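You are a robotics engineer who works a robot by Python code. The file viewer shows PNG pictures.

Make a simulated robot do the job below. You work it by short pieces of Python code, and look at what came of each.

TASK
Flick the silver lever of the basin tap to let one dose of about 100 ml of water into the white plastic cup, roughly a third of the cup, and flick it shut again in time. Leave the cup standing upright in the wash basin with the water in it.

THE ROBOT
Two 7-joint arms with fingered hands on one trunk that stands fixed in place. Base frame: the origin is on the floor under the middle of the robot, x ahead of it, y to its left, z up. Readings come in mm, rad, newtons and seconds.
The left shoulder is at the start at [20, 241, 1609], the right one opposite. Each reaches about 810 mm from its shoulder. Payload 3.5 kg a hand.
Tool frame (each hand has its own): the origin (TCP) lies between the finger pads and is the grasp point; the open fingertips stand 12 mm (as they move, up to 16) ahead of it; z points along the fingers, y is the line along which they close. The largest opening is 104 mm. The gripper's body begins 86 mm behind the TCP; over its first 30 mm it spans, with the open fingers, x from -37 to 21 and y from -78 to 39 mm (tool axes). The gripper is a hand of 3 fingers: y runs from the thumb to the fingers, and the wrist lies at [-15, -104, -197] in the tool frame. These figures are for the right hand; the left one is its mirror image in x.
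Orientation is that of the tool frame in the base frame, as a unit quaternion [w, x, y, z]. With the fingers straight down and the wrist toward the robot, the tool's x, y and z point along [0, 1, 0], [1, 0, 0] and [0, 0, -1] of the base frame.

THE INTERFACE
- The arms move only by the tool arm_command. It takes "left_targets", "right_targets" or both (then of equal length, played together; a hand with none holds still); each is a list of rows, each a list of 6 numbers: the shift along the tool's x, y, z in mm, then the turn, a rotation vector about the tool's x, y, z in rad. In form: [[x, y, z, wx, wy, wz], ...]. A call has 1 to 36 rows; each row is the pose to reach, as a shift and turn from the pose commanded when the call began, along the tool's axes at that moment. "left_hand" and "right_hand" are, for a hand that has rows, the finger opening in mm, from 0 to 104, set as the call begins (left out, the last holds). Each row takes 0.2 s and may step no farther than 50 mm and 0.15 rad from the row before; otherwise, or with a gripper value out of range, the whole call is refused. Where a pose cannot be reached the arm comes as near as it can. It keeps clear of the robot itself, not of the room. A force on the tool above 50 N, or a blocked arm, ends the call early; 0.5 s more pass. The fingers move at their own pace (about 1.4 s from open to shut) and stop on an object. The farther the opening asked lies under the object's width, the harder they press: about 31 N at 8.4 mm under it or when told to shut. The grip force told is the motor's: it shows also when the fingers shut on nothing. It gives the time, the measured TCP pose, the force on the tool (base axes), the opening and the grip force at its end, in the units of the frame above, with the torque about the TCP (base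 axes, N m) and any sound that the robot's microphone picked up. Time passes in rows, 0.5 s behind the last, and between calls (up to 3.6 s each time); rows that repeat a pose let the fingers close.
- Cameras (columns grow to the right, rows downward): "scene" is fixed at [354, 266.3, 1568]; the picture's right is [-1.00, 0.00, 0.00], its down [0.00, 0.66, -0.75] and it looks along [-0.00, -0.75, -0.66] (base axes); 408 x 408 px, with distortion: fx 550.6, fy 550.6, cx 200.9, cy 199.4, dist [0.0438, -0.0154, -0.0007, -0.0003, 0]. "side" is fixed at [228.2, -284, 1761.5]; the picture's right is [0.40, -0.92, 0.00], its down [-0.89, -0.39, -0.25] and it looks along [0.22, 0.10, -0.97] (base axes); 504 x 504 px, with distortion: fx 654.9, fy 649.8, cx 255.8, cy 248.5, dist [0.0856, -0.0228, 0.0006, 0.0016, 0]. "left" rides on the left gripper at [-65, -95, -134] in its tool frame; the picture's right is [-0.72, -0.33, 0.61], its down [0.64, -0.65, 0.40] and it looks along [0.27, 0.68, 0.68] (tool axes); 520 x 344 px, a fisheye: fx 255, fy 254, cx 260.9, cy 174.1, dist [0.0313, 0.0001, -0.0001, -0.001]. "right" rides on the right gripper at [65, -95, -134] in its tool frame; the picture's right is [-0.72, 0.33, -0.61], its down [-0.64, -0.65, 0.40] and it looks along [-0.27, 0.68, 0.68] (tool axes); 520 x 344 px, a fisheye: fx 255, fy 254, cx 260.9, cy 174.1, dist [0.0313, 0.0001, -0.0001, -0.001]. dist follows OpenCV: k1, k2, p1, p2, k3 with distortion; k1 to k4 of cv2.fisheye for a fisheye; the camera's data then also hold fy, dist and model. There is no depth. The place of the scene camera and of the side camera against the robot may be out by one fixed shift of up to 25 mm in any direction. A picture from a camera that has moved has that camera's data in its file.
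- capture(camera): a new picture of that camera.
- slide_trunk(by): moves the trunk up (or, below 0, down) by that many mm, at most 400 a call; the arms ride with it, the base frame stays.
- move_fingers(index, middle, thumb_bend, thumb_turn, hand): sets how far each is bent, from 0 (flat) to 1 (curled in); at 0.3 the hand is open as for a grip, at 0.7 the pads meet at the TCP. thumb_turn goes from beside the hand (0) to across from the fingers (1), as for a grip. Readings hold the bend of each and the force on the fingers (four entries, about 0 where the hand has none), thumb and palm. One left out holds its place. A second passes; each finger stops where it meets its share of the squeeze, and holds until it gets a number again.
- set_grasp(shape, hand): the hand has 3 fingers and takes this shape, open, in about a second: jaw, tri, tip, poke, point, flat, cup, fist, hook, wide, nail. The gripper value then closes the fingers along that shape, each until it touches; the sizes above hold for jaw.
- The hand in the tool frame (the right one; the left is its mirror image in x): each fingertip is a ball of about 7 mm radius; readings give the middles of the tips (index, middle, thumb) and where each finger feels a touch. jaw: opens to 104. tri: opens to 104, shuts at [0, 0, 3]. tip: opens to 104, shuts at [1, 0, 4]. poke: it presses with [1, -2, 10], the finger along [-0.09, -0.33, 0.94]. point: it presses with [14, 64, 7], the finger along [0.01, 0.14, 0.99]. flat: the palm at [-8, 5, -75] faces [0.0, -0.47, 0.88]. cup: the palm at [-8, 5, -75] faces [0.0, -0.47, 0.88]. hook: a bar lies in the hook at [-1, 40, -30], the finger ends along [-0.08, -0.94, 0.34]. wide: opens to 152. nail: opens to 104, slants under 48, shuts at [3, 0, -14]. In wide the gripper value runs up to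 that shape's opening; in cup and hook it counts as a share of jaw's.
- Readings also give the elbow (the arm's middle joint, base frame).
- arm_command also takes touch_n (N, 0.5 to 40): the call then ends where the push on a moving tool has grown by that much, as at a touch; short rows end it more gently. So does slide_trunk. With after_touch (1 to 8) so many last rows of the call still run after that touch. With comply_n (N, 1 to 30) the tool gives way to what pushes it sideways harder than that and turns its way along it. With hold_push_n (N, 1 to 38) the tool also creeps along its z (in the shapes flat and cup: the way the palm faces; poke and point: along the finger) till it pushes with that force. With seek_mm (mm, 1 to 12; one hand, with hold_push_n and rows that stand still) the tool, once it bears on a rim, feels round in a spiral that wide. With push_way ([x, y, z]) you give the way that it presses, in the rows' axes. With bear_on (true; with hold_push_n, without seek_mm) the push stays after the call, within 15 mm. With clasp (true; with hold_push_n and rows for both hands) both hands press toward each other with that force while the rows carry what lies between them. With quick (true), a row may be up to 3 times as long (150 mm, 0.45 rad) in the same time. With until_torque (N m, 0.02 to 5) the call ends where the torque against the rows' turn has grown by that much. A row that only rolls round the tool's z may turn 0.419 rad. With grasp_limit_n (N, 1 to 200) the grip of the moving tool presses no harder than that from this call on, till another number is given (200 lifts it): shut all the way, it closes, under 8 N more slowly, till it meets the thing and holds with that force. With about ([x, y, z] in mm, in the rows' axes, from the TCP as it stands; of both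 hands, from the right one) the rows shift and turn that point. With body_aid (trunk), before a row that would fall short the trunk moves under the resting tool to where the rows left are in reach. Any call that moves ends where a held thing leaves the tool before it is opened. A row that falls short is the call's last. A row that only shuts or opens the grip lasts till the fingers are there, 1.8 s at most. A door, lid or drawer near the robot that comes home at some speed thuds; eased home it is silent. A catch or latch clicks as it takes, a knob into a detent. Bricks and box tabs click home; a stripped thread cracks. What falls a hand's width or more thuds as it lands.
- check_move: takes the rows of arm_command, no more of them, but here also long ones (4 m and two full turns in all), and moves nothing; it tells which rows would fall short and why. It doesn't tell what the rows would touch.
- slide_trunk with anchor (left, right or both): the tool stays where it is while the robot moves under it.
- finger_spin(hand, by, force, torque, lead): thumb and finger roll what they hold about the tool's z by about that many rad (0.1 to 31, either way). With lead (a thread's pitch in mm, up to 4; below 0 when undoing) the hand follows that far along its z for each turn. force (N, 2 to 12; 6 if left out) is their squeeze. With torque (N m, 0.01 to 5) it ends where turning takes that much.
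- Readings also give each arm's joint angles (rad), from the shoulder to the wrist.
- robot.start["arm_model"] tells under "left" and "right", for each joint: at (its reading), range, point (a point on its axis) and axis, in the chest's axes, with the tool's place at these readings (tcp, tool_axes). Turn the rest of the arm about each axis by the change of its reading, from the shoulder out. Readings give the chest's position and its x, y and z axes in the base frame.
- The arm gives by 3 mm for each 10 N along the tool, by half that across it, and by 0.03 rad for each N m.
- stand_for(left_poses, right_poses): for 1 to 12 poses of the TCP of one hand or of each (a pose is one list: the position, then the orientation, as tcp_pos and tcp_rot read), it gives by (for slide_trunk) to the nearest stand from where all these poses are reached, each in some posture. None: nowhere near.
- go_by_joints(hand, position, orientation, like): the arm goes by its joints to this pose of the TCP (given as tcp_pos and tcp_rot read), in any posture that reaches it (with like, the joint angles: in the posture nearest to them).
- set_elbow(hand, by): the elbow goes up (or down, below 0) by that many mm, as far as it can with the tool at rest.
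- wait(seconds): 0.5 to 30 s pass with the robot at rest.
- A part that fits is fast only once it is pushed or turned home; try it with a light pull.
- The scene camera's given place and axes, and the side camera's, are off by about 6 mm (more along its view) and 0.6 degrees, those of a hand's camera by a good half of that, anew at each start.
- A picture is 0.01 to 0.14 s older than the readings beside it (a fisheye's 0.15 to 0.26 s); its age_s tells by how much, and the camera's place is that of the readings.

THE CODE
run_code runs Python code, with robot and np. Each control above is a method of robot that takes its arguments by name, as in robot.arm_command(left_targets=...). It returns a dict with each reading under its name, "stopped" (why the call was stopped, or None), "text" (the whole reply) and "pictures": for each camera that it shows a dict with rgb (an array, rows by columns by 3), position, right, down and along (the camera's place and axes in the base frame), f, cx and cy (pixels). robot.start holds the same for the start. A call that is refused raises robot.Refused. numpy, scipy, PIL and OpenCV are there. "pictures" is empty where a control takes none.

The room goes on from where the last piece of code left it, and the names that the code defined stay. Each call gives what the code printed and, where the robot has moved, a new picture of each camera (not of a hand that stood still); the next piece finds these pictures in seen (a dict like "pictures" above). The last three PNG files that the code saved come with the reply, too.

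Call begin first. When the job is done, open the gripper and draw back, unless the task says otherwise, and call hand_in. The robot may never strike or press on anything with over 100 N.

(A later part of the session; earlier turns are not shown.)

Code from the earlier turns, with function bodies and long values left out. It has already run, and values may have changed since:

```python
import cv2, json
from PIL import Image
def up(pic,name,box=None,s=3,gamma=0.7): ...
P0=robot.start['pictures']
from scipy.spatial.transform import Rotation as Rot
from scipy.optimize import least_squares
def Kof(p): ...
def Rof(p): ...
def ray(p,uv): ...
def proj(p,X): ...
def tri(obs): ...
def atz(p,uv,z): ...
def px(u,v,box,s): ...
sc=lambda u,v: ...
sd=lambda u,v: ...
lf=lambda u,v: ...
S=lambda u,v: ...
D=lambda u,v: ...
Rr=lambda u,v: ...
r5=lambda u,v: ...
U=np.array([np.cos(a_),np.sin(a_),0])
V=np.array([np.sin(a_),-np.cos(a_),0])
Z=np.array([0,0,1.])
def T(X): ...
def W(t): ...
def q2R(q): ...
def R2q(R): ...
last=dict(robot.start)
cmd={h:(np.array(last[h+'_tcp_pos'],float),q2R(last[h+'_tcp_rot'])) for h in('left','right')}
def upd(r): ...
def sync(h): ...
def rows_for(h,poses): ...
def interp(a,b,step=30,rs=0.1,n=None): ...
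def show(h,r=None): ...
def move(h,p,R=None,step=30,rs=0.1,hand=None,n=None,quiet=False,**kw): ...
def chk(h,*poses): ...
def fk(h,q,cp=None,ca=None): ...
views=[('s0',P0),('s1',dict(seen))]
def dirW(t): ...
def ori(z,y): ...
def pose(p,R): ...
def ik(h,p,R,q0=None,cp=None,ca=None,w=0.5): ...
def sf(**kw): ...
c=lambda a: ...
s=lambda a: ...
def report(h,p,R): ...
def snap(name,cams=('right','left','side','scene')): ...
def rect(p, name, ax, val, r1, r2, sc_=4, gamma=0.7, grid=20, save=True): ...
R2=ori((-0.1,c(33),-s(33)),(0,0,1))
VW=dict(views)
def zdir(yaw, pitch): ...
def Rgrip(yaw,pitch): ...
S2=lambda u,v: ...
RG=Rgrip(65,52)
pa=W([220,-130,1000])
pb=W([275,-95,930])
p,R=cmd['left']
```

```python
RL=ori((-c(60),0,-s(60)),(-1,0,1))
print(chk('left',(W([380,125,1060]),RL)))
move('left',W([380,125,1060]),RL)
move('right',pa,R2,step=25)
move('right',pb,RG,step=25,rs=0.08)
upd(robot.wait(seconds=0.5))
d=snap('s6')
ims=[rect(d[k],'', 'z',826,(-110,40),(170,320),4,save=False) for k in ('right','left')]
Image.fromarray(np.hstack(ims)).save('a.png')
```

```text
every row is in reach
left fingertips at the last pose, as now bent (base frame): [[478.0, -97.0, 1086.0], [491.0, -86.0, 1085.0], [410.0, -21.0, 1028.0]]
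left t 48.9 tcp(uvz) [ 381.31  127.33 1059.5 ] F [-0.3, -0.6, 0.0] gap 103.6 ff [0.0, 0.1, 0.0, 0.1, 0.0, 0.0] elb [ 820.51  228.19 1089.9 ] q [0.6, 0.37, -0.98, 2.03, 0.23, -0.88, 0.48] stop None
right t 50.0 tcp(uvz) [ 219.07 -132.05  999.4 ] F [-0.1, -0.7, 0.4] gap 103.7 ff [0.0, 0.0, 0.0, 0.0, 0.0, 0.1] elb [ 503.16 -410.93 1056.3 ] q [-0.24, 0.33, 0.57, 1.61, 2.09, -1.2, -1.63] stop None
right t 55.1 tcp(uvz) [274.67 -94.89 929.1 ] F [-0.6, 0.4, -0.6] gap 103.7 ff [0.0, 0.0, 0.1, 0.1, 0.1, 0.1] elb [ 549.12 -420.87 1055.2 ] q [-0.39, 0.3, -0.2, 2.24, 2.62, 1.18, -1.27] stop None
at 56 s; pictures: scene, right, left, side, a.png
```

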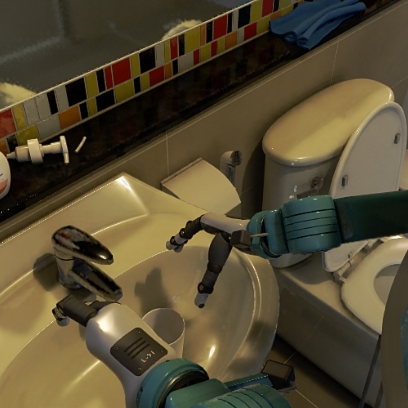

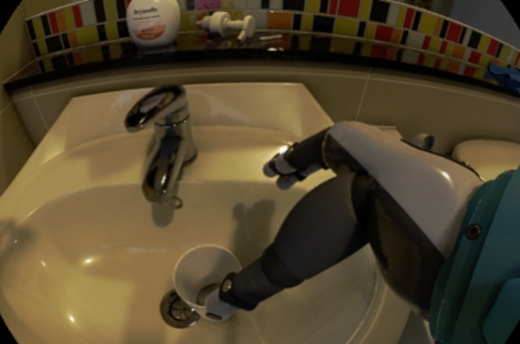

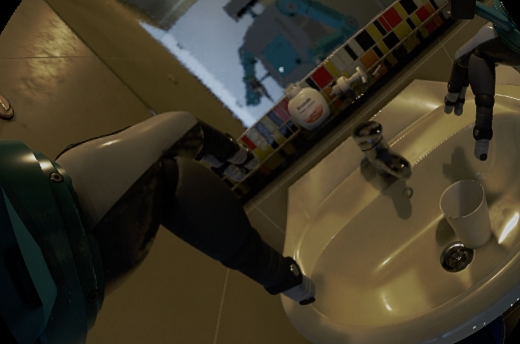

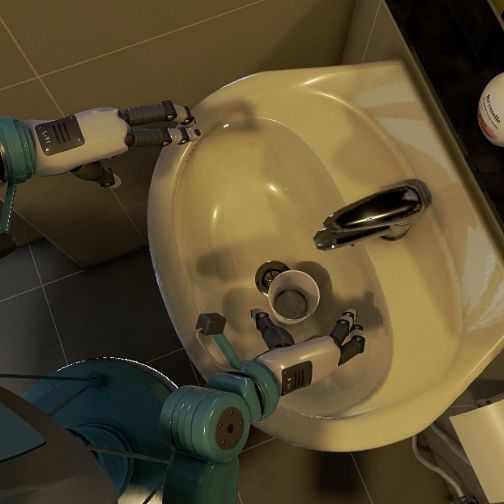

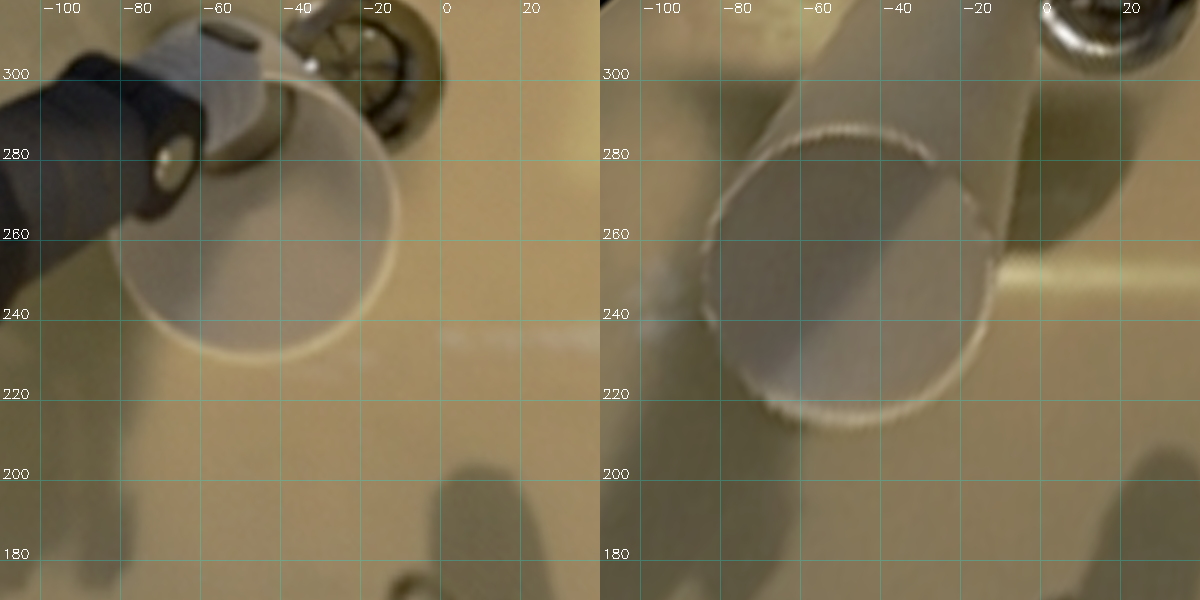

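```python
VW=dict(views)
L1=[('s0','right'),('s1','right'),('s2','right'),('s6','right'),('s0','left'),('s1','left'),('s2','left'),('s3','left'),('s6','left'),('s0','side'),('s0','scene'),('s3','right')]
ims=[rect(VW[n][k],'', 'z',727,(-45,45),(220,310),4,save=False,grid=10) for n,k in L1]
Image.fromarray(np.vstack([np.hstack(ims[:4]),np.hstack(ims[4:8]),np.hstack(ims[8:])])).save('a.png')
def tips_overlay(h,p,box,sc_=6):
    R=q2R(last[h+'_tcp_rot']);X=np.array(last[h+'_tcp_pos'])+np.array(last[h+'_fingertips'])@R.T
    im=cv2.resize((255*(p['rgb'][box[1]:box[3],box[0]:box[2]]/255.)**0.6).astype(np.uint8),None,fx=sc_,fy=sc_,interpolation=cv2.INTER_CUBIC)
    for x in X:
        uv=(proj(p,x)-box[:2]+.5)*sc_;rr=7/np.linalg.norm(x-p['position'])*p['f']*sc_
        cv2.circle(im,(int(uv[0]),int(uv[1])),int(rr),(255,0,0),1)
    return im
Image.fromarray(np.hstack([tips_overlay('right',d['right'],(190,130,320,335),5),tips_overlay('left',d['left'],(200,130,330,335),5)])).save('b.png')
L2=[('s4','right'),('s5b','right'),('s6','right'),('s3','left'),('s6','left'),('s0','scene')]
ims=[rect(VW[n][k],'', 'v' if i<2 else 'u',0 if i<2 else 151,(120,180) if i<2 else (-30,30),(780,840),6,save=False,grid=10) for i,(n,k) in enumerate(L2)]
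Image.fromarray(np.vstack([np.hstack(ims[:3]),np.hstack(ims[3:])])).save('c.png')
```

```text
at 56 s; pictures: a.png, b.png, c.png
```

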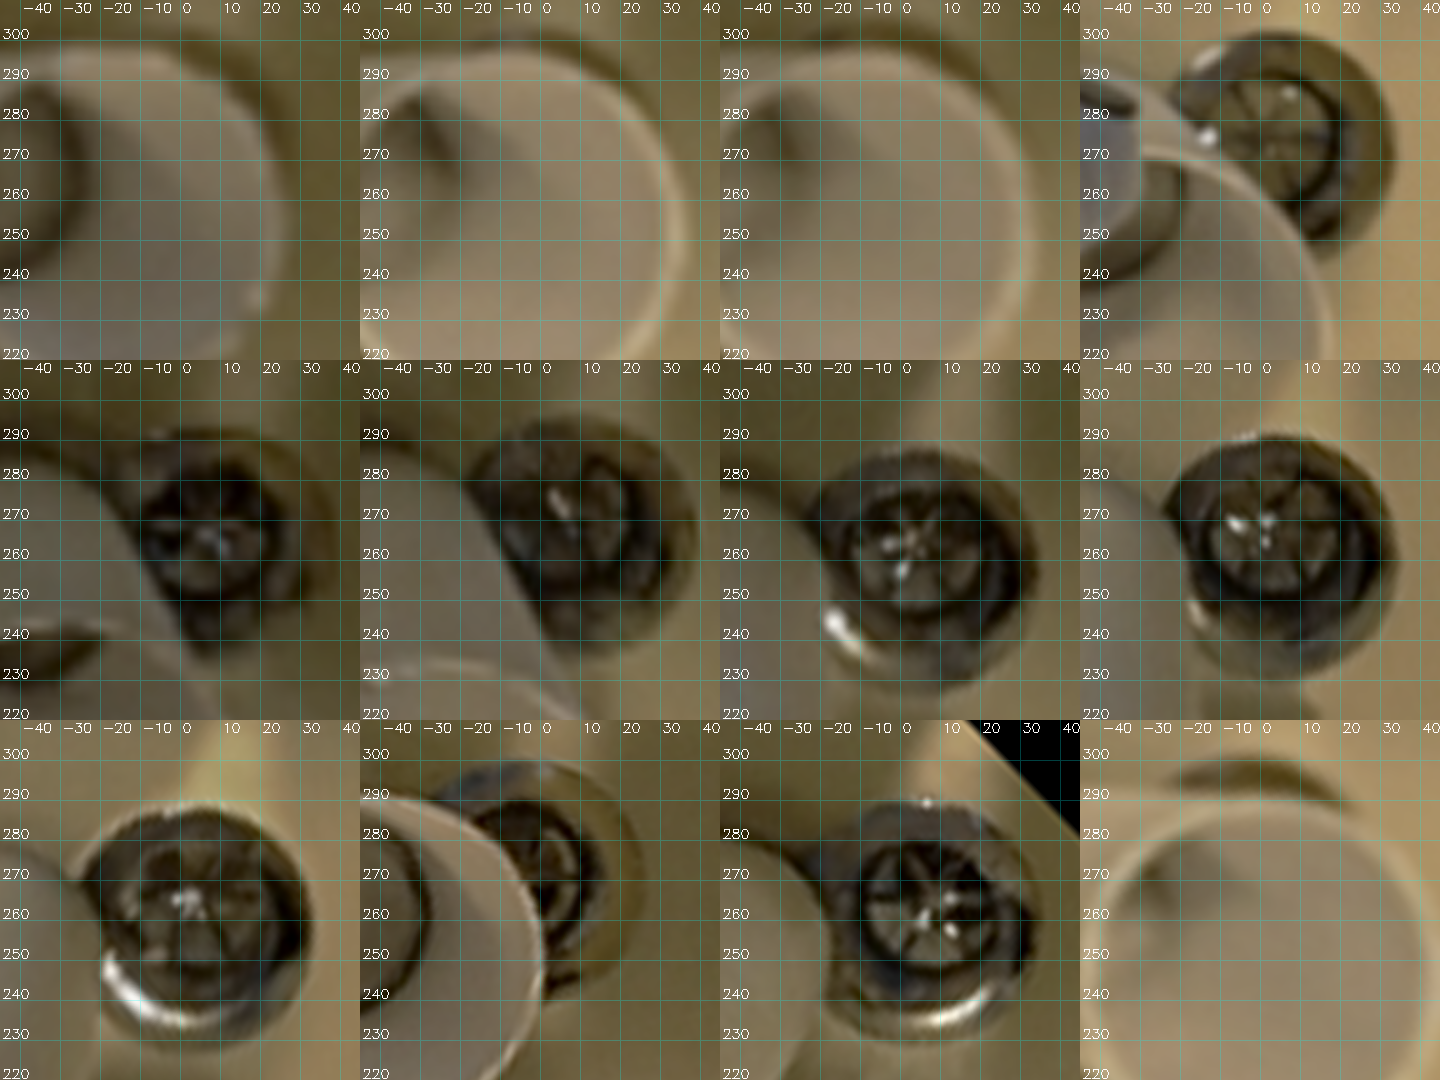

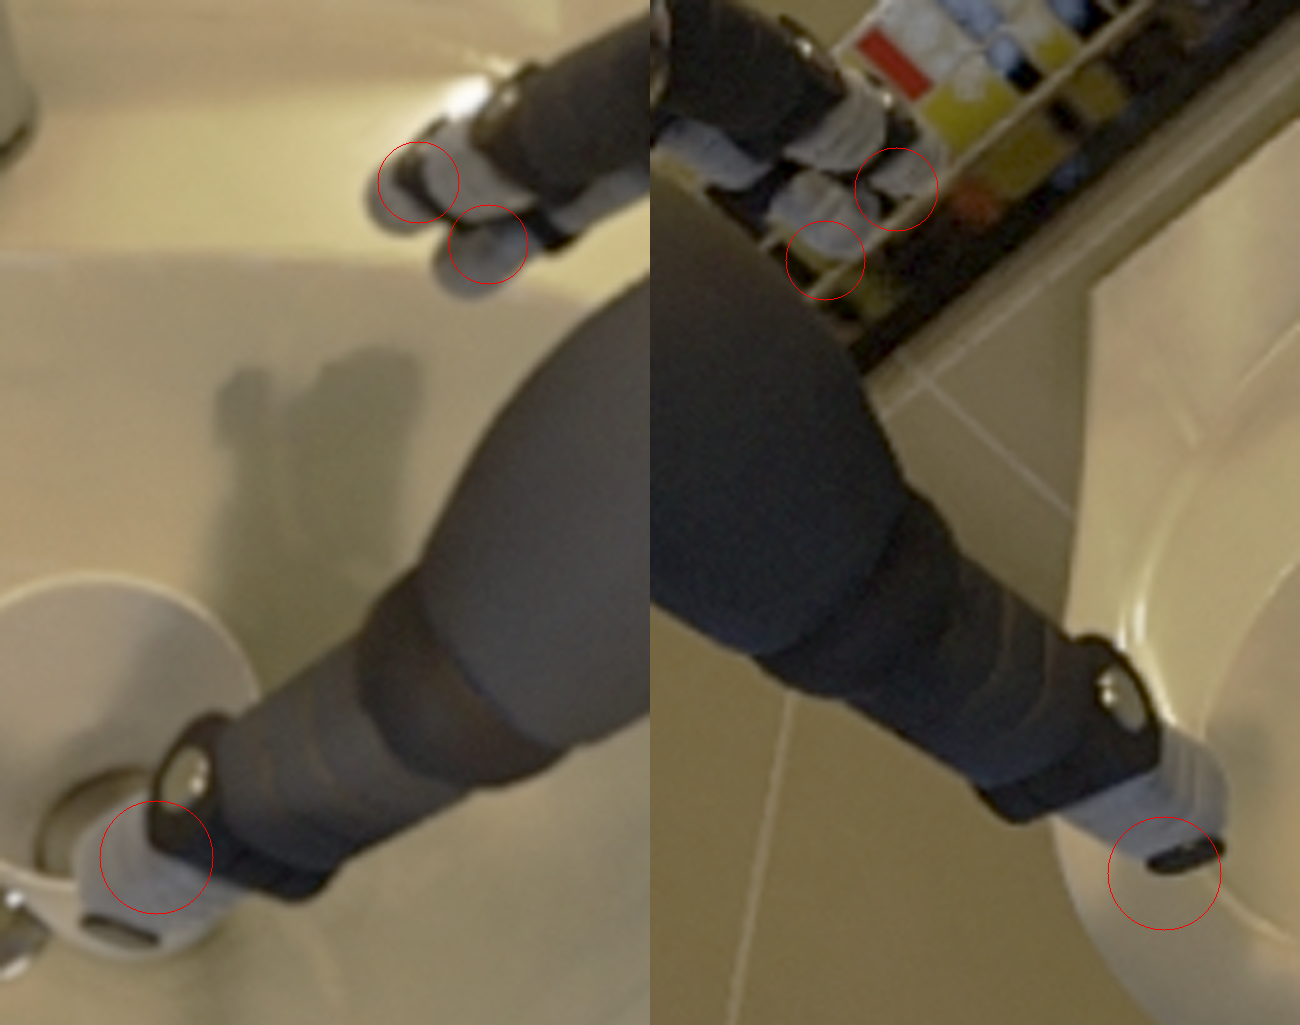

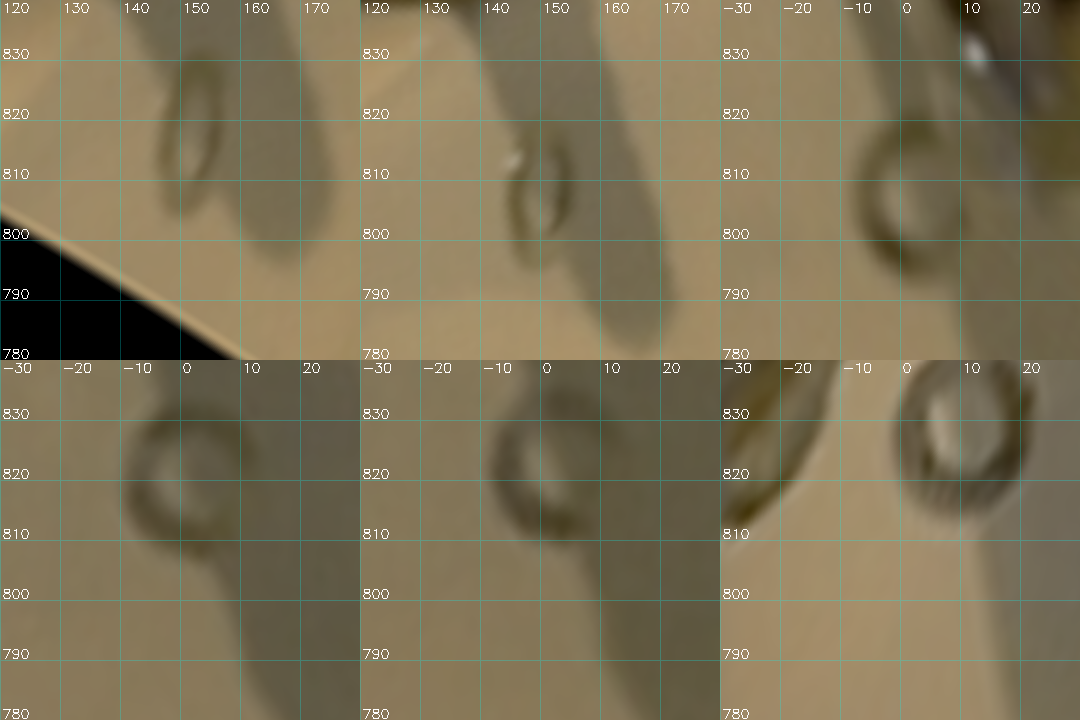

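```python
OBS=[]
def ob(name,n,k,t,sig=1.0): OBS.append((name,n,k,proj(VW[n][k],W(t)),sig))
for n,k,v,u in [('s0','right',-52,266.5),('s1','right',-51,265.5),('s3','right',-53.5,264),('s5b','right',-56.3,262),('s0','left',-42.5,257.5),('s3','left',-46.5,256),('s0','side',-55,262),('s0','scene',-45,252.5)]: ob('cup',n,k,(u,v,828))
ob('cup','s6','right',(265,-46.5,826));ob('cup','s6','left',(251,-48,826))
for n,k,v,u in [('s6','right',3.5,272.5),('s0','left',9,263.5),('s1','left',9,266),('s2','left',4,257),('s3','left',4.5,260.5),('s6','left',2.5,257.5),('s0','side',-4.5,270.5),('s0','scene',5,259.5)]: ob('drain',n,k,(u,v,727))
ob('ovf','s5b','right',(150,0,807));ob('ovf','s6','right',(151,2,806.5));ob('ovf','s3','left',(151,1.5,820));ob('ovf','s6','left',(151,3,822));ob('ovf','s0','scene',(151,10.5,827.5))
for nm,l in dict(cL=[D(806,119),Rr(441,211),lf(67,160)],cR=[S(308,429),Rr(517,527),lf(683,38)]).items():
    for p,uv in l: OBS.append((nm,'s0',[k for k in P0 if P0[k] is p][0],np.array(uv),1.5))
OBS+= [('cL','s6','right',np.array([72,97.]),1.5),('cR','s6','right',np.array([304,83.]),1.5)]
FIX=[]
for h,box,pk in [('right',(190,130),[(405,195),(472,260),(143,885)]),('left',(200,130),[(255,160),(185,225),(520,810)])]:
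    R=q2R(last[h+'_tcp_rot']);X=np.array(last[h+'_tcp_pos'])+np.array(last[h+'_fingertips'])@R.T
    for x,p in zip(X,pk): FIX.append((x,'s6',h,np.array(px(*p,box,5)),1.5))
CAL={k:np.zeros(6) for k in ('right','left','side','scene')}
def corr(p,k,cal=None):
    x=(cal or CAL)[k];R=Rof(p);R2_=Rot.from_rotvec(x[3:]).as_matrix()@R
    q=dict(p);q['position']=p['position']+R.T@x[:3];q['right'],q['down'],q['along']=R2_;return q
def bundle():
    names=sorted({o[0] for o in OBS});X0=[tri([(VW[o[1]][o[2]],o[3]) for o in OBS if o[0]==nm])[0] for nm in names]
    ks=list(CAL)
    def f(x):
        cal={k:x[6*i:6*i+6] for i,k in enumerate(ks)};X=x[24:].reshape(-1,3);r=[]
        for nm,n,k,uv,sg in OBS: r+=list((proj(corr(VW[n][k],k,cal),X[names.index(nm)])-uv)/sg)
        for x_,n,k,uv,sg in FIX: r+=list((proj(corr(VW[n][k],k,cal),x_)-uv)/sg)
        for k in ks: r+=list(cal[k][:3]/(4 if k in('left','right') else 12))+list(cal[k][3:]/(0.006 if k in('left','right') else 0.01))
        return np.array(r)
    sol=least_squares(f,np.r_[np.zeros(24),np.ravel(X0)],x_scale=np.r_[np.tile([1,1,1,.003,.003,.003],4),np.ones(3*len(names))])
    for i,k in enumerate(ks): CAL[k]=sol.x[6*i:6*i+6];print(k,CAL[k][:3],np.degrees(CAL[k][3:]))
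    for nm,X in zip(names,sol.x[24:].reshape(-1,3)):print(nm,T(X))
    print('rms',np.sqrt(np.mean(sol.fun**2)),np.abs(sol.fun).max());return sol
sol=bundle()
rect(corr(VW['s5b']['right'],'right'),'a.png','v',0,(80,240),(840,1000),6,grid=10)
ims=[rect(corr(VW[n][k],k),'', 'z',968,(-40,40),(130,230),5,save=False,grid=10) for n,k in [('s6','right'),('s1','right'),('s0','side'),('s1','left')]]
Image.fromarray(np.hstack(ims)).save('b.png')
```

```text
right [ 1.28 -2.89 -0.05] [ 0.03 -0.12 -0.02]
left [-2.54  4.02 -6.5 ] [ 0.26 -0.48  0.21]
side [-2.05 -3.15  6.93] [-0.16  0.02 -0.18]
scene [4.79 3.35 1.21] [ 0.17 -0.33 -0.26]
cL [ -2.38 196.23 912.57]
cR [   4.66 -196.05  914.48]
cup [262.55 -47.64 825.75]
drain [270.15   2.79 726.71]
ovf [149.9    0.71 809.59]
rms 0.4930989033067121 1.6247645672932465
at 56 s; pictures: a.png, b.png
```

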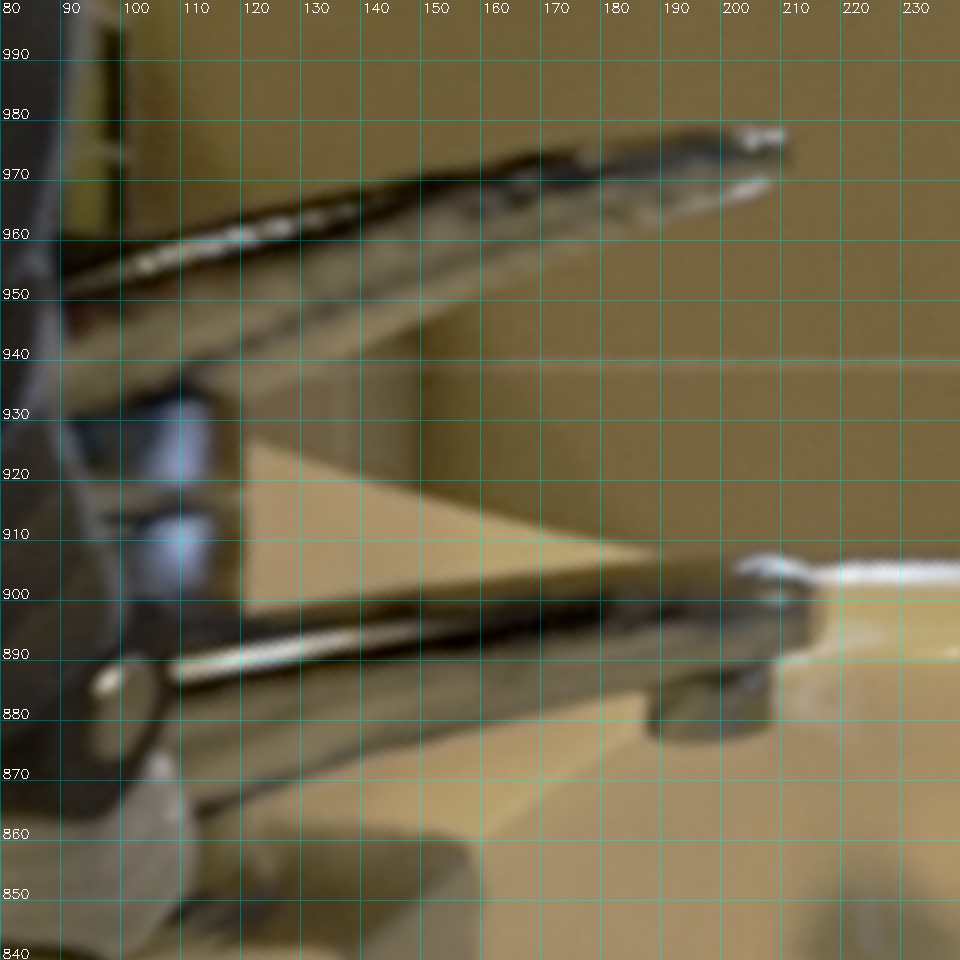

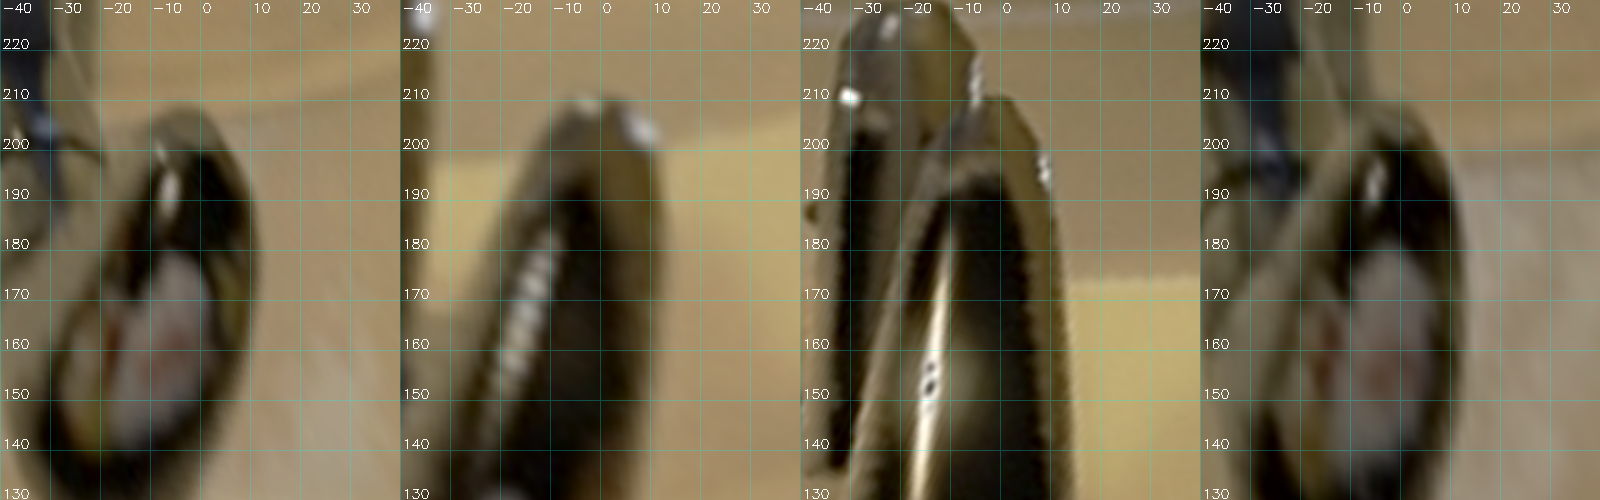

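```python
CUP0=np.array([262.5,-47.6,825.8])
pg=W([262.5,-47.6,802])-RG@np.array([-1,0,1.])
move('right',pg-RG[:,2]*60,RG,step=20)
upd(robot.wait(seconds=0.5))
d=snap('s7')
ims=[rect(corr(d[k],k),'', 'z',826,(-110,40),(170,320),4,save=False) for k in ('right','left')]
Image.fromarray(np.hstack(ims)).save('a.png')
```

```text
right t 56.9 tcp(uvz) [278.53 -79.87 849.8 ] F [-0.3, 0.0, -0.5] gap 103.7 ff [0.0, 0.0, 0.0, 0.0, 0.0, 0.0] elb [ 557.38 -398.25 1045.1 ] q [-0.35, 0.24, -0.25, 1.93, 2.47, 0.97, -1.09] stop None
at 57 s; pictures: scene, right, side, a.png
```

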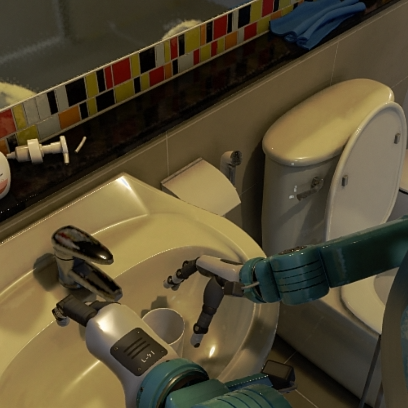

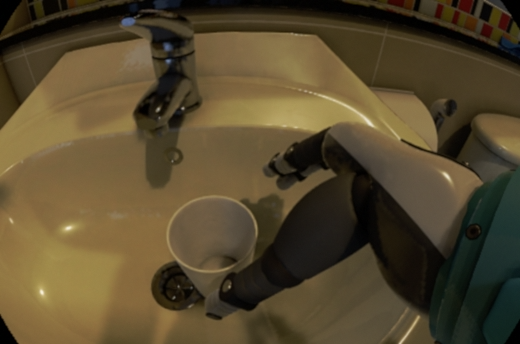

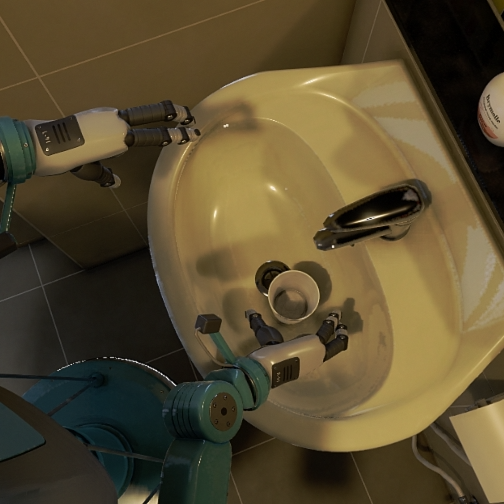

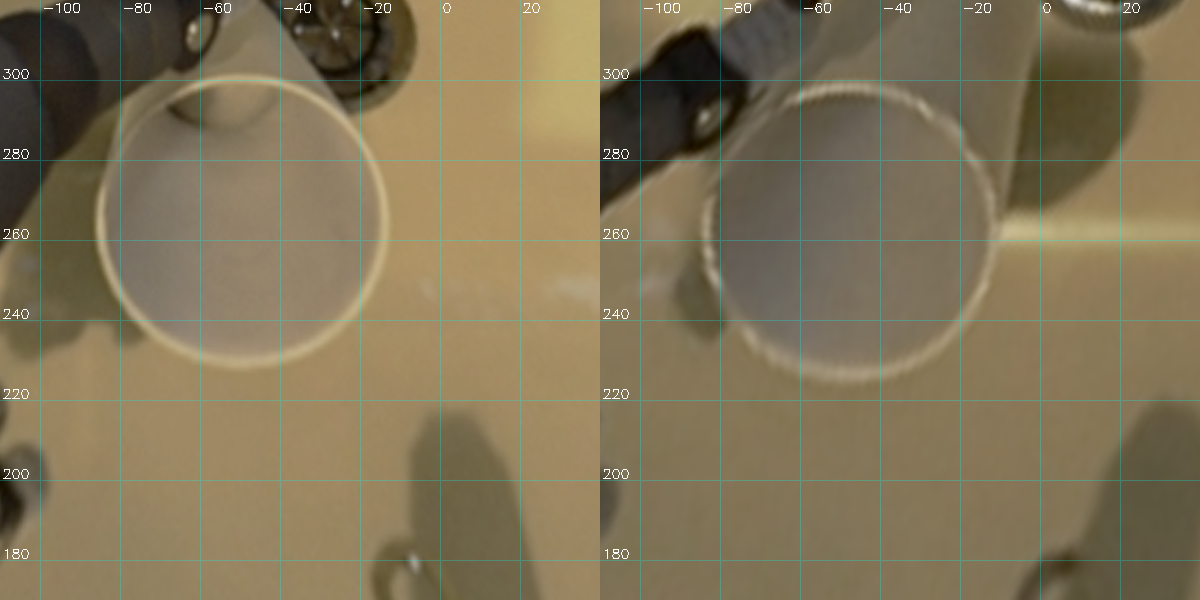

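```python
VW=dict(views)
def circ(cen,r,axis=np.array([0,0,1.]),n=90):
    a=np.linspace(0,2*np.pi,n);e1=np.cross(axis,[1,0,0]);e1/=np.linalg.norm(e1);e2=np.cross(axis,e1)
    return cen+r*(np.outer(np.cos(a),e1)+np.outer(np.sin(a),e2))
def overlay(p,cen,half,curves,size=480,gamma=0.6,dots=True):
    uv=proj(p,cen);hp=half*p['f']/np.linalg.norm(cen-p['position']);k=size/(2*hp)
    M=np.array([[k,0,size/2-k*uv[0]],[0,k,size/2-k*uv[1]]])
    im=cv2.warpAffine((255*(p['rgb']/255.)**gamma).astype(np.uint8),M,(size,size),flags=cv2.INTER_CUBIC)
    for X,col in curves:
        q=np.atleast_2d(proj(p,X))@M[:,:2].T+M[:,2]
        for a in q: cv2.circle(im,(int(round(a[0])),int(round(a[1]))),1,col,-1)
    return im
cc=W([263.3,-48.3,825]);cb=W([263.3,-48.3,728])
cur=[(circ(cc,36,n=40),(255,0,0)),(circ(cb,28,n=40),(0,255,0))]
ims=[overlay(corr(VW[n][k],k),(cc+cb)/2,70,cur) for n,k in [('s0','side'),('s0','scene'),('s3','left'),('s7','right'),('s6','right'),('s5b','right')]]
Image.fromarray(np.vstack([np.hstack(ims[:3]),np.hstack(ims[3:])])).save('a.png')
```

```text
at 57 s; pictures: a.png
```

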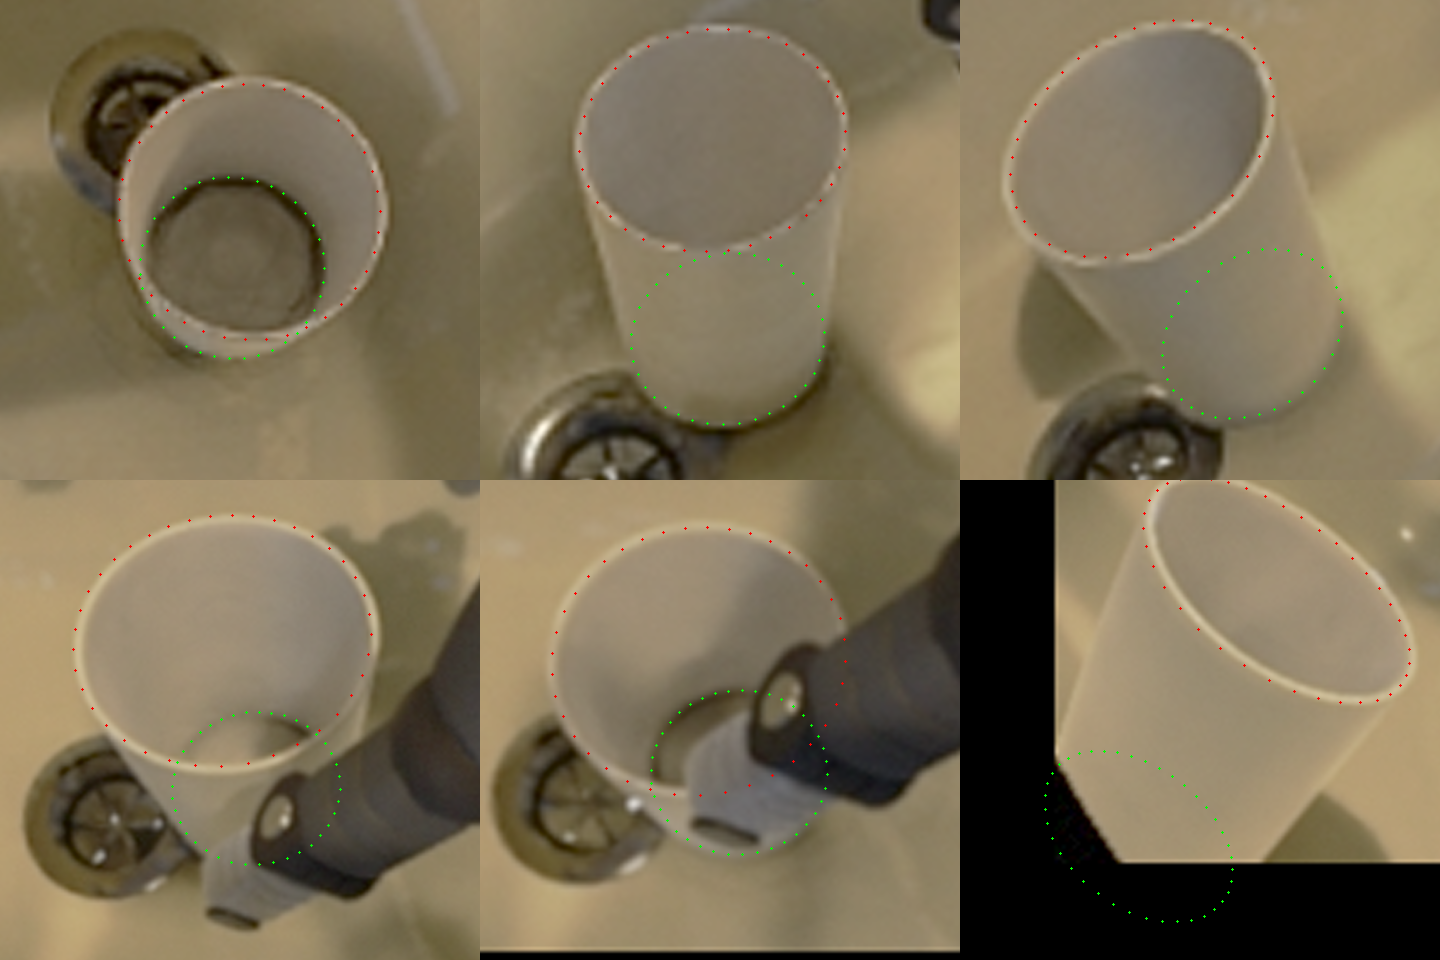

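```python
pg=W([263.5,-48.5,801])-RG@np.array([-1,0,1.])
move('right',pg,RG,step=10,touch_n=4)
upd(robot.wait(seconds=0.5));show('right')
d=snap('s8')
up(d['right'],'a.png',(150,110,370,344),4)
up(d['side'],'b.png',(200,230,400,400),5)
```

```text
right t 60.3 tcp(uvz) [264.38 -49.07 801.8 ] F [-0.4, 1.2, -0.3] gap 103.7 ff [0.0, 0.1, 0.1, 0.1, 0.1, 0.1] elb [ 536.19 -361.2  1035.1 ] q [-0.19, 0.2, -0.31, 1.66, 2.4, 0.9, -0.97] stop None
right t 60.8 tcp(uvz) [264.24 -48.93 801.5 ] F [-0.1, 0.1, 1.0] gap 103.7 ff [0.0, 0.0, 0.1, 0.0, 0.1, 0.0] elb [ 536.19 -361.2  1035.1 ] q [-0.19, 0.2, -0.31, 1.66, 2.4, 0.89, -0.97] stop None
at 61 s; pictures: scene, right, side, a.png, b.png
```

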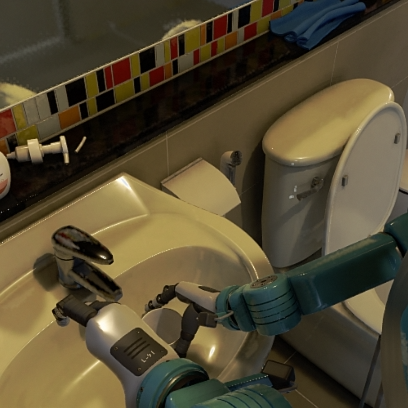

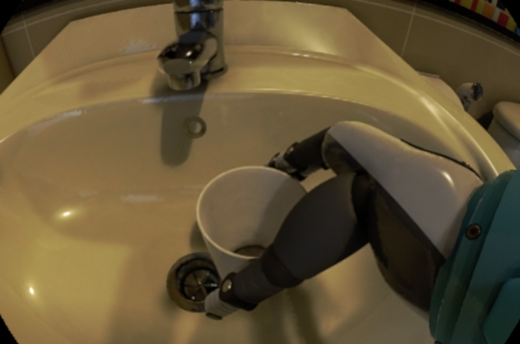

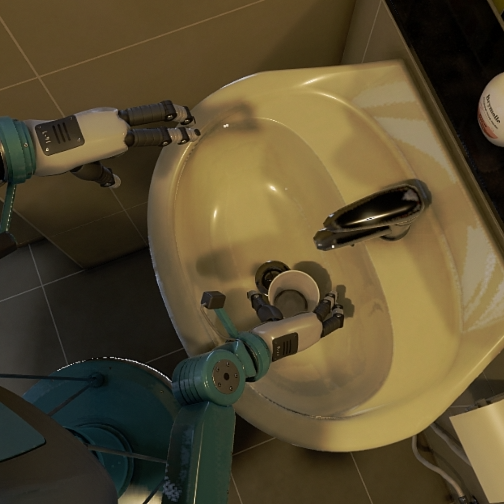

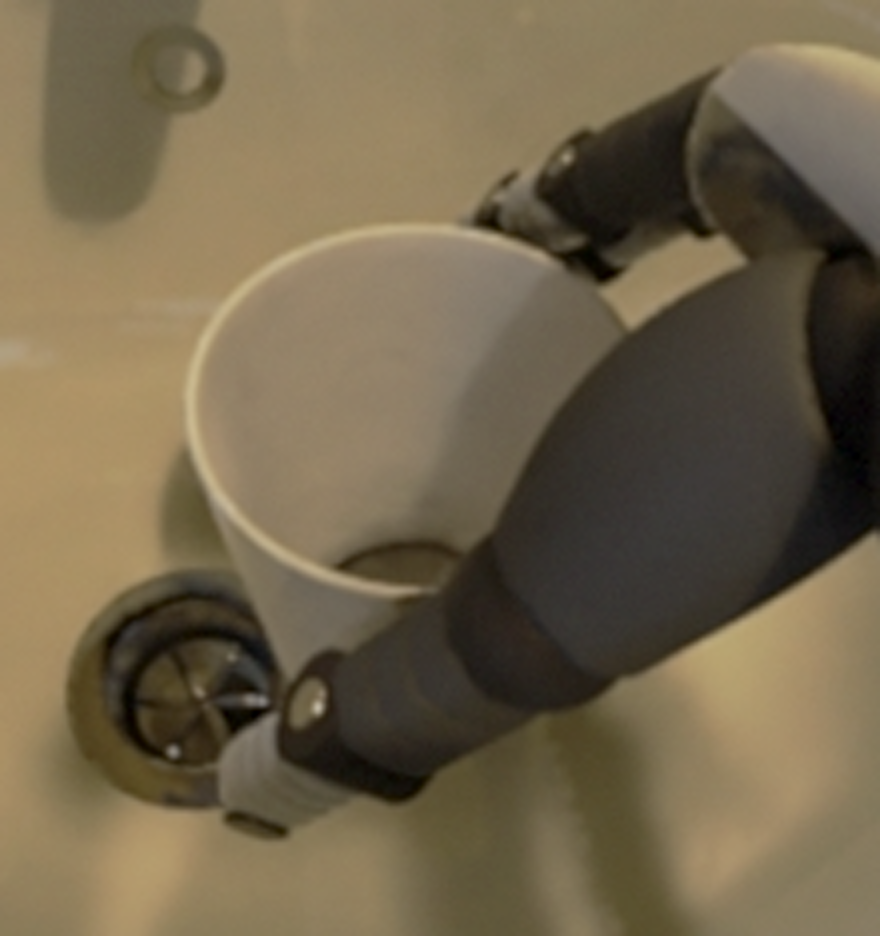

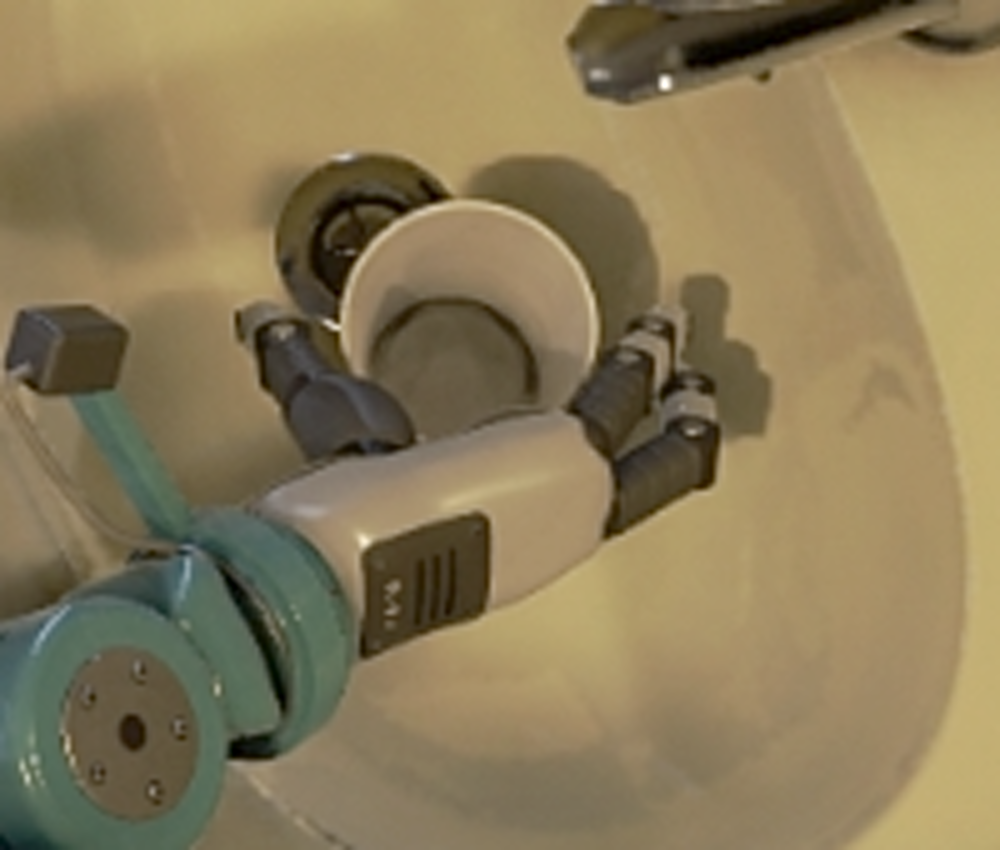

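```python
def hold(h,n=2,hand=None,**kw):
    a={h+'_targets':[[0.]*6]*n}
    if hand is not None:a[h+'_hand']=hand
    return upd(robot.arm_command(**a,**kw))
r=hold('right',3,80);show('right')
r=hold('right',8,40,grasp_limit_n=7);show('right');print('\n'.join(l for l in r['text'].split('\n') if l.startswith('right') or not l.startswith('left')))
d=snap('s9')
up(d['right'],'a.png',(150,110,370,344),4)
up(d['side'],'b.png',(200,230,400,400),5)
```

```text
right t 62.4 tcp(uvz) [264.24 -49.07 801.5 ] F [0.1, -0.6, 0.4] gap 79.8 ff [0.0, 0.1, 0.1, 0.0, 0.0, 0.1] elb [ 536.19 -361.2  1035.1 ] q [-0.19, 0.2, -0.31, 1.66, 2.4, 0.89, -0.97] stop None
right t 64.8 tcp(uvz) [264.24 -49.07 801.4 ] F [0.3, -0.4, -0.1] gap 63.5 ff [3.9, 2.7, 0.0, 0.1, 6.4, 0.0] elb [ 536.19 -361.2  1035.1 ] q [-0.19, 0.2, -0.31, 1.66, 2.4, 0.89, -0.97] stop None
t: 64.8
right_tcp_pos: [405.4, -261.1, 801.4]
right_tcp_rot: [-0.059, 0.931, 0.166, 0.32]
right_ft_force: [0.3, -0.4, -0.1]
right_mean force: [0.23, 0.03, 0.06]
right_torque: [-0.01, -0.01, -0.01]
right_finger_gap: 63.5
right_grip_force: 7.3
right_shape: jaw
right_bend: [0.46, 0.46, 0.46, 0.99]
right_finger forces: [3.9, 2.7, 0.0, 0.1, 6.4, 0.0]
right_fingertips: [[6.1, 38.6, 3.4], [-11.4, 39.1, 3.1], [-0.2, -38.9, 3.6]]
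right_touch: [[5.2, 34.2, 3.1], [-10.1, 33.7, 4.5], [-0.8, -34.7, 0.6]]
right_joint angles: [-0.194, 0.202, -0.312, 1.655, 2.398, 0.894, -0.969]
right_elbow: [-7.4, -292.4, 1035.1]
right joints allow a turn about the tool's z of: [0.873, -6.109]
trunk travel left (down, up): [-424.0, 330.0]
chest position: [17.7, 0.2, 1329.8]
chest axes: [[0.9988, 0.0, -0.05], [0.0, 1.0, 0.0], [0.05, 0.0, 0.9988]]
at 65 s; pictures: scene, right, side, a.png, b.png
```

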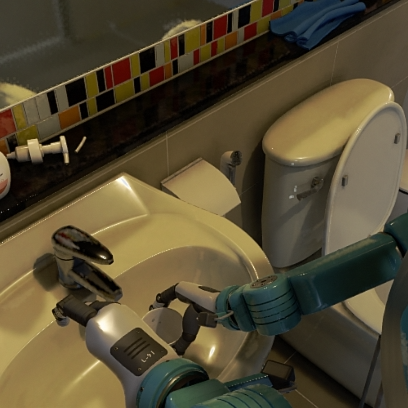

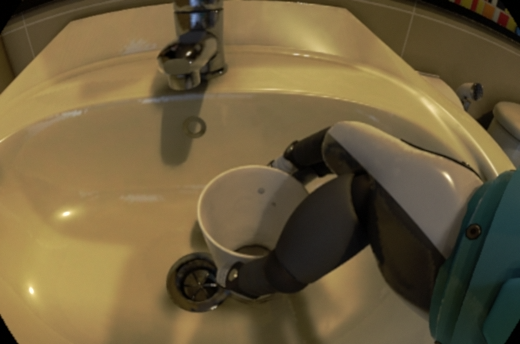

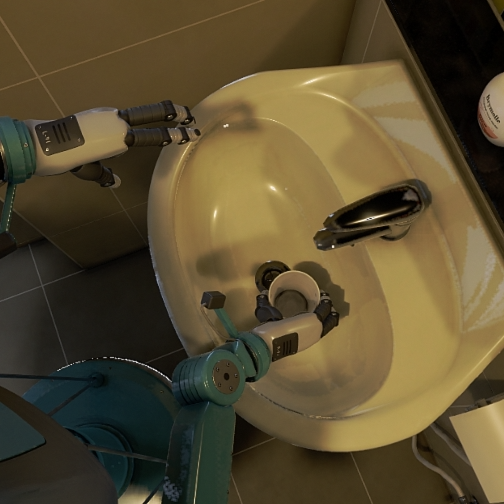

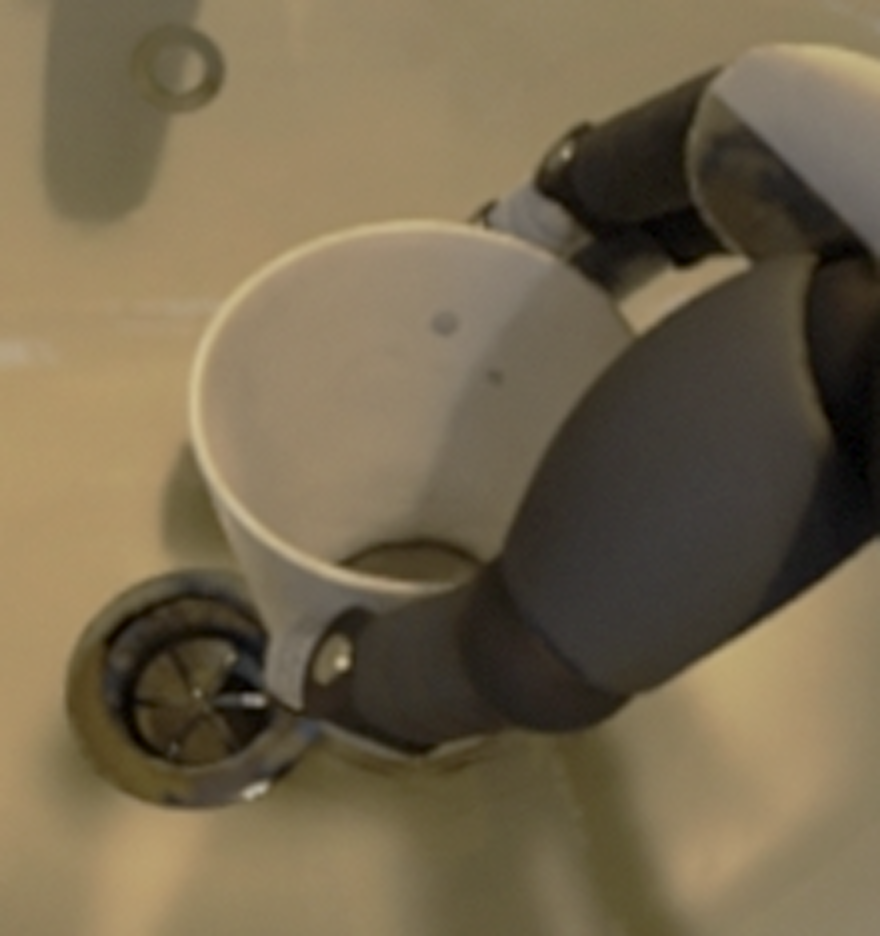

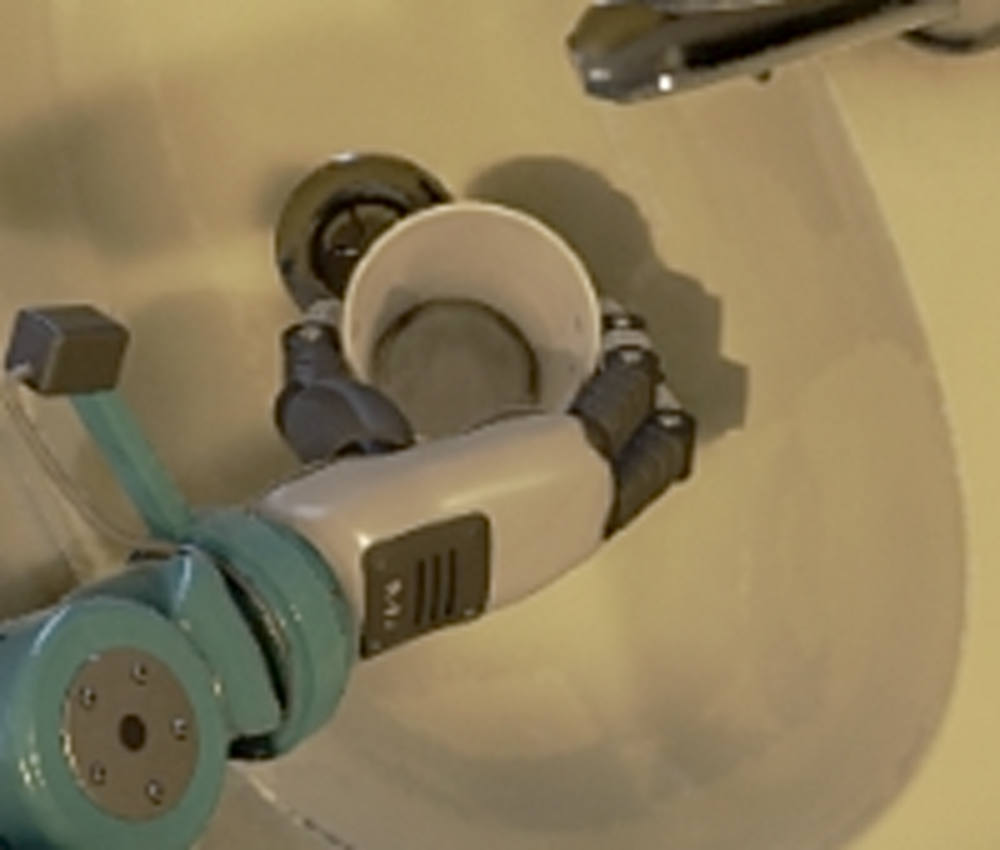

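```python
VW=dict(views)
def tool(h): return np.array(last[h+'_tcp_pos'],float),q2R(last[h+'_tcp_rot'])
def gray(p): return p['rgb'].astype(np.float32).mean(2)
from scipy.ndimage import map_coordinates,gaussian_filter
def fit_rim(p,cen,angs,r=35.7,free=(0,1,2),axis=np.array([0,0,1.])):
    g=gaussian_filter(gray(p),0.6);g=g-gaussian_filter(g,2.0)
    for it in range(3):
        pts=[]
        for a in np.radians(angs):
            e=np.cos(a)*U+np.sin(a)*V;rr=np.arange(-4,4.01,0.1)/(1+it*.5)
            uv=proj(p,cen+np.outer(r+rr,e));val=map_coordinates(g,[uv[:,1],uv[:,0]],order=3);pts.append(uv[np.argmax(val)])
        pts=np.array(pts);dd=ray(p,pts)
        def f(x):
            cn=cen.copy();cn[list(free)]=x;X=p['position']+dd*((cn[2]-p['position'][2])/dd[:,2])[:,None];return np.linalg.norm((X-cn)[:,:2],axis=1)-r
        so=least_squares(f,cen[list(free)],loss='soft_l1',f_scale=0.3);cen=cen.copy();cen[list(free)]=so.x
    return cen,np.std(so.fun)
ANG=np.r_[np.arange(-30,215,6)]
for n in ('s7','s8','s9'):
    cn,e=fit_rim(corr(VW[n]['right'],'right'),W([264,-49,825]),ANG);print(n,T(cn),e)
p,R=tool('right');RIM_T=R.T@(cn-p);AX_T=R.T@Z;print(RIM_T,AX_T)
RIMZ=cn[2]
def cup_to(u,v,zrim,R=None,**kw):
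    R=RG if R is None else R
    return move('right',W([u,v,zrim])-R@RIM_T,R,**kw)
cup_to(264.5,-49,848,step=8)
cup_to(222,0,850,step=12)
upd(robot.wait(seconds=0.5));d=snap('s10')
cn,e=fit_rim(corr(d['right'],'right'),W([222,0,850]),ANG);p,R=tool('right');print(T(cn),e,R.T@(cn-p))
```

```text
s7 [264.31 -49.23 824.96] 0.08103471250531918
s8 [264.19 -48.55 823.96] 0.5847365693719913
s9 [263.98 -49.23 824.32] 0.5438965583863419
[ 14.08   0.22 -18.09] [ 0.62 -0.   -0.79]
right t 65.9 tcp(uvz) [263.33 -49.85 823.4 ] F [0.1, 0.2, -0.3] gap 63.5 ff [4.1, 2.6, 0.1, 0.0, 6.5, 0.0] elb [ 536.94 -367.28 1034.8 ] q [-0.21, 0.22, -0.31, 1.76, 2.44, 0.96, -1.03] stop None
right t 67.4 tcp(uvz) [221.6    1.12 826.4 ] F [0.5, 0.3, -1.1] gap 63.5 ff [4.0, 2.5, 0.0, 0.1, 6.4, 0.0] elb [ 492.92 -322.47 1033.2 ] q [0.0, 0.22, -0.36, 1.58, 2.52, 0.98, -1.04] stop None
[221.69   0.29 849.9 ] 0.696453647783886 [ 13.97   0.39 -18.78]
at 68 s; pictures: scene, right, side
```

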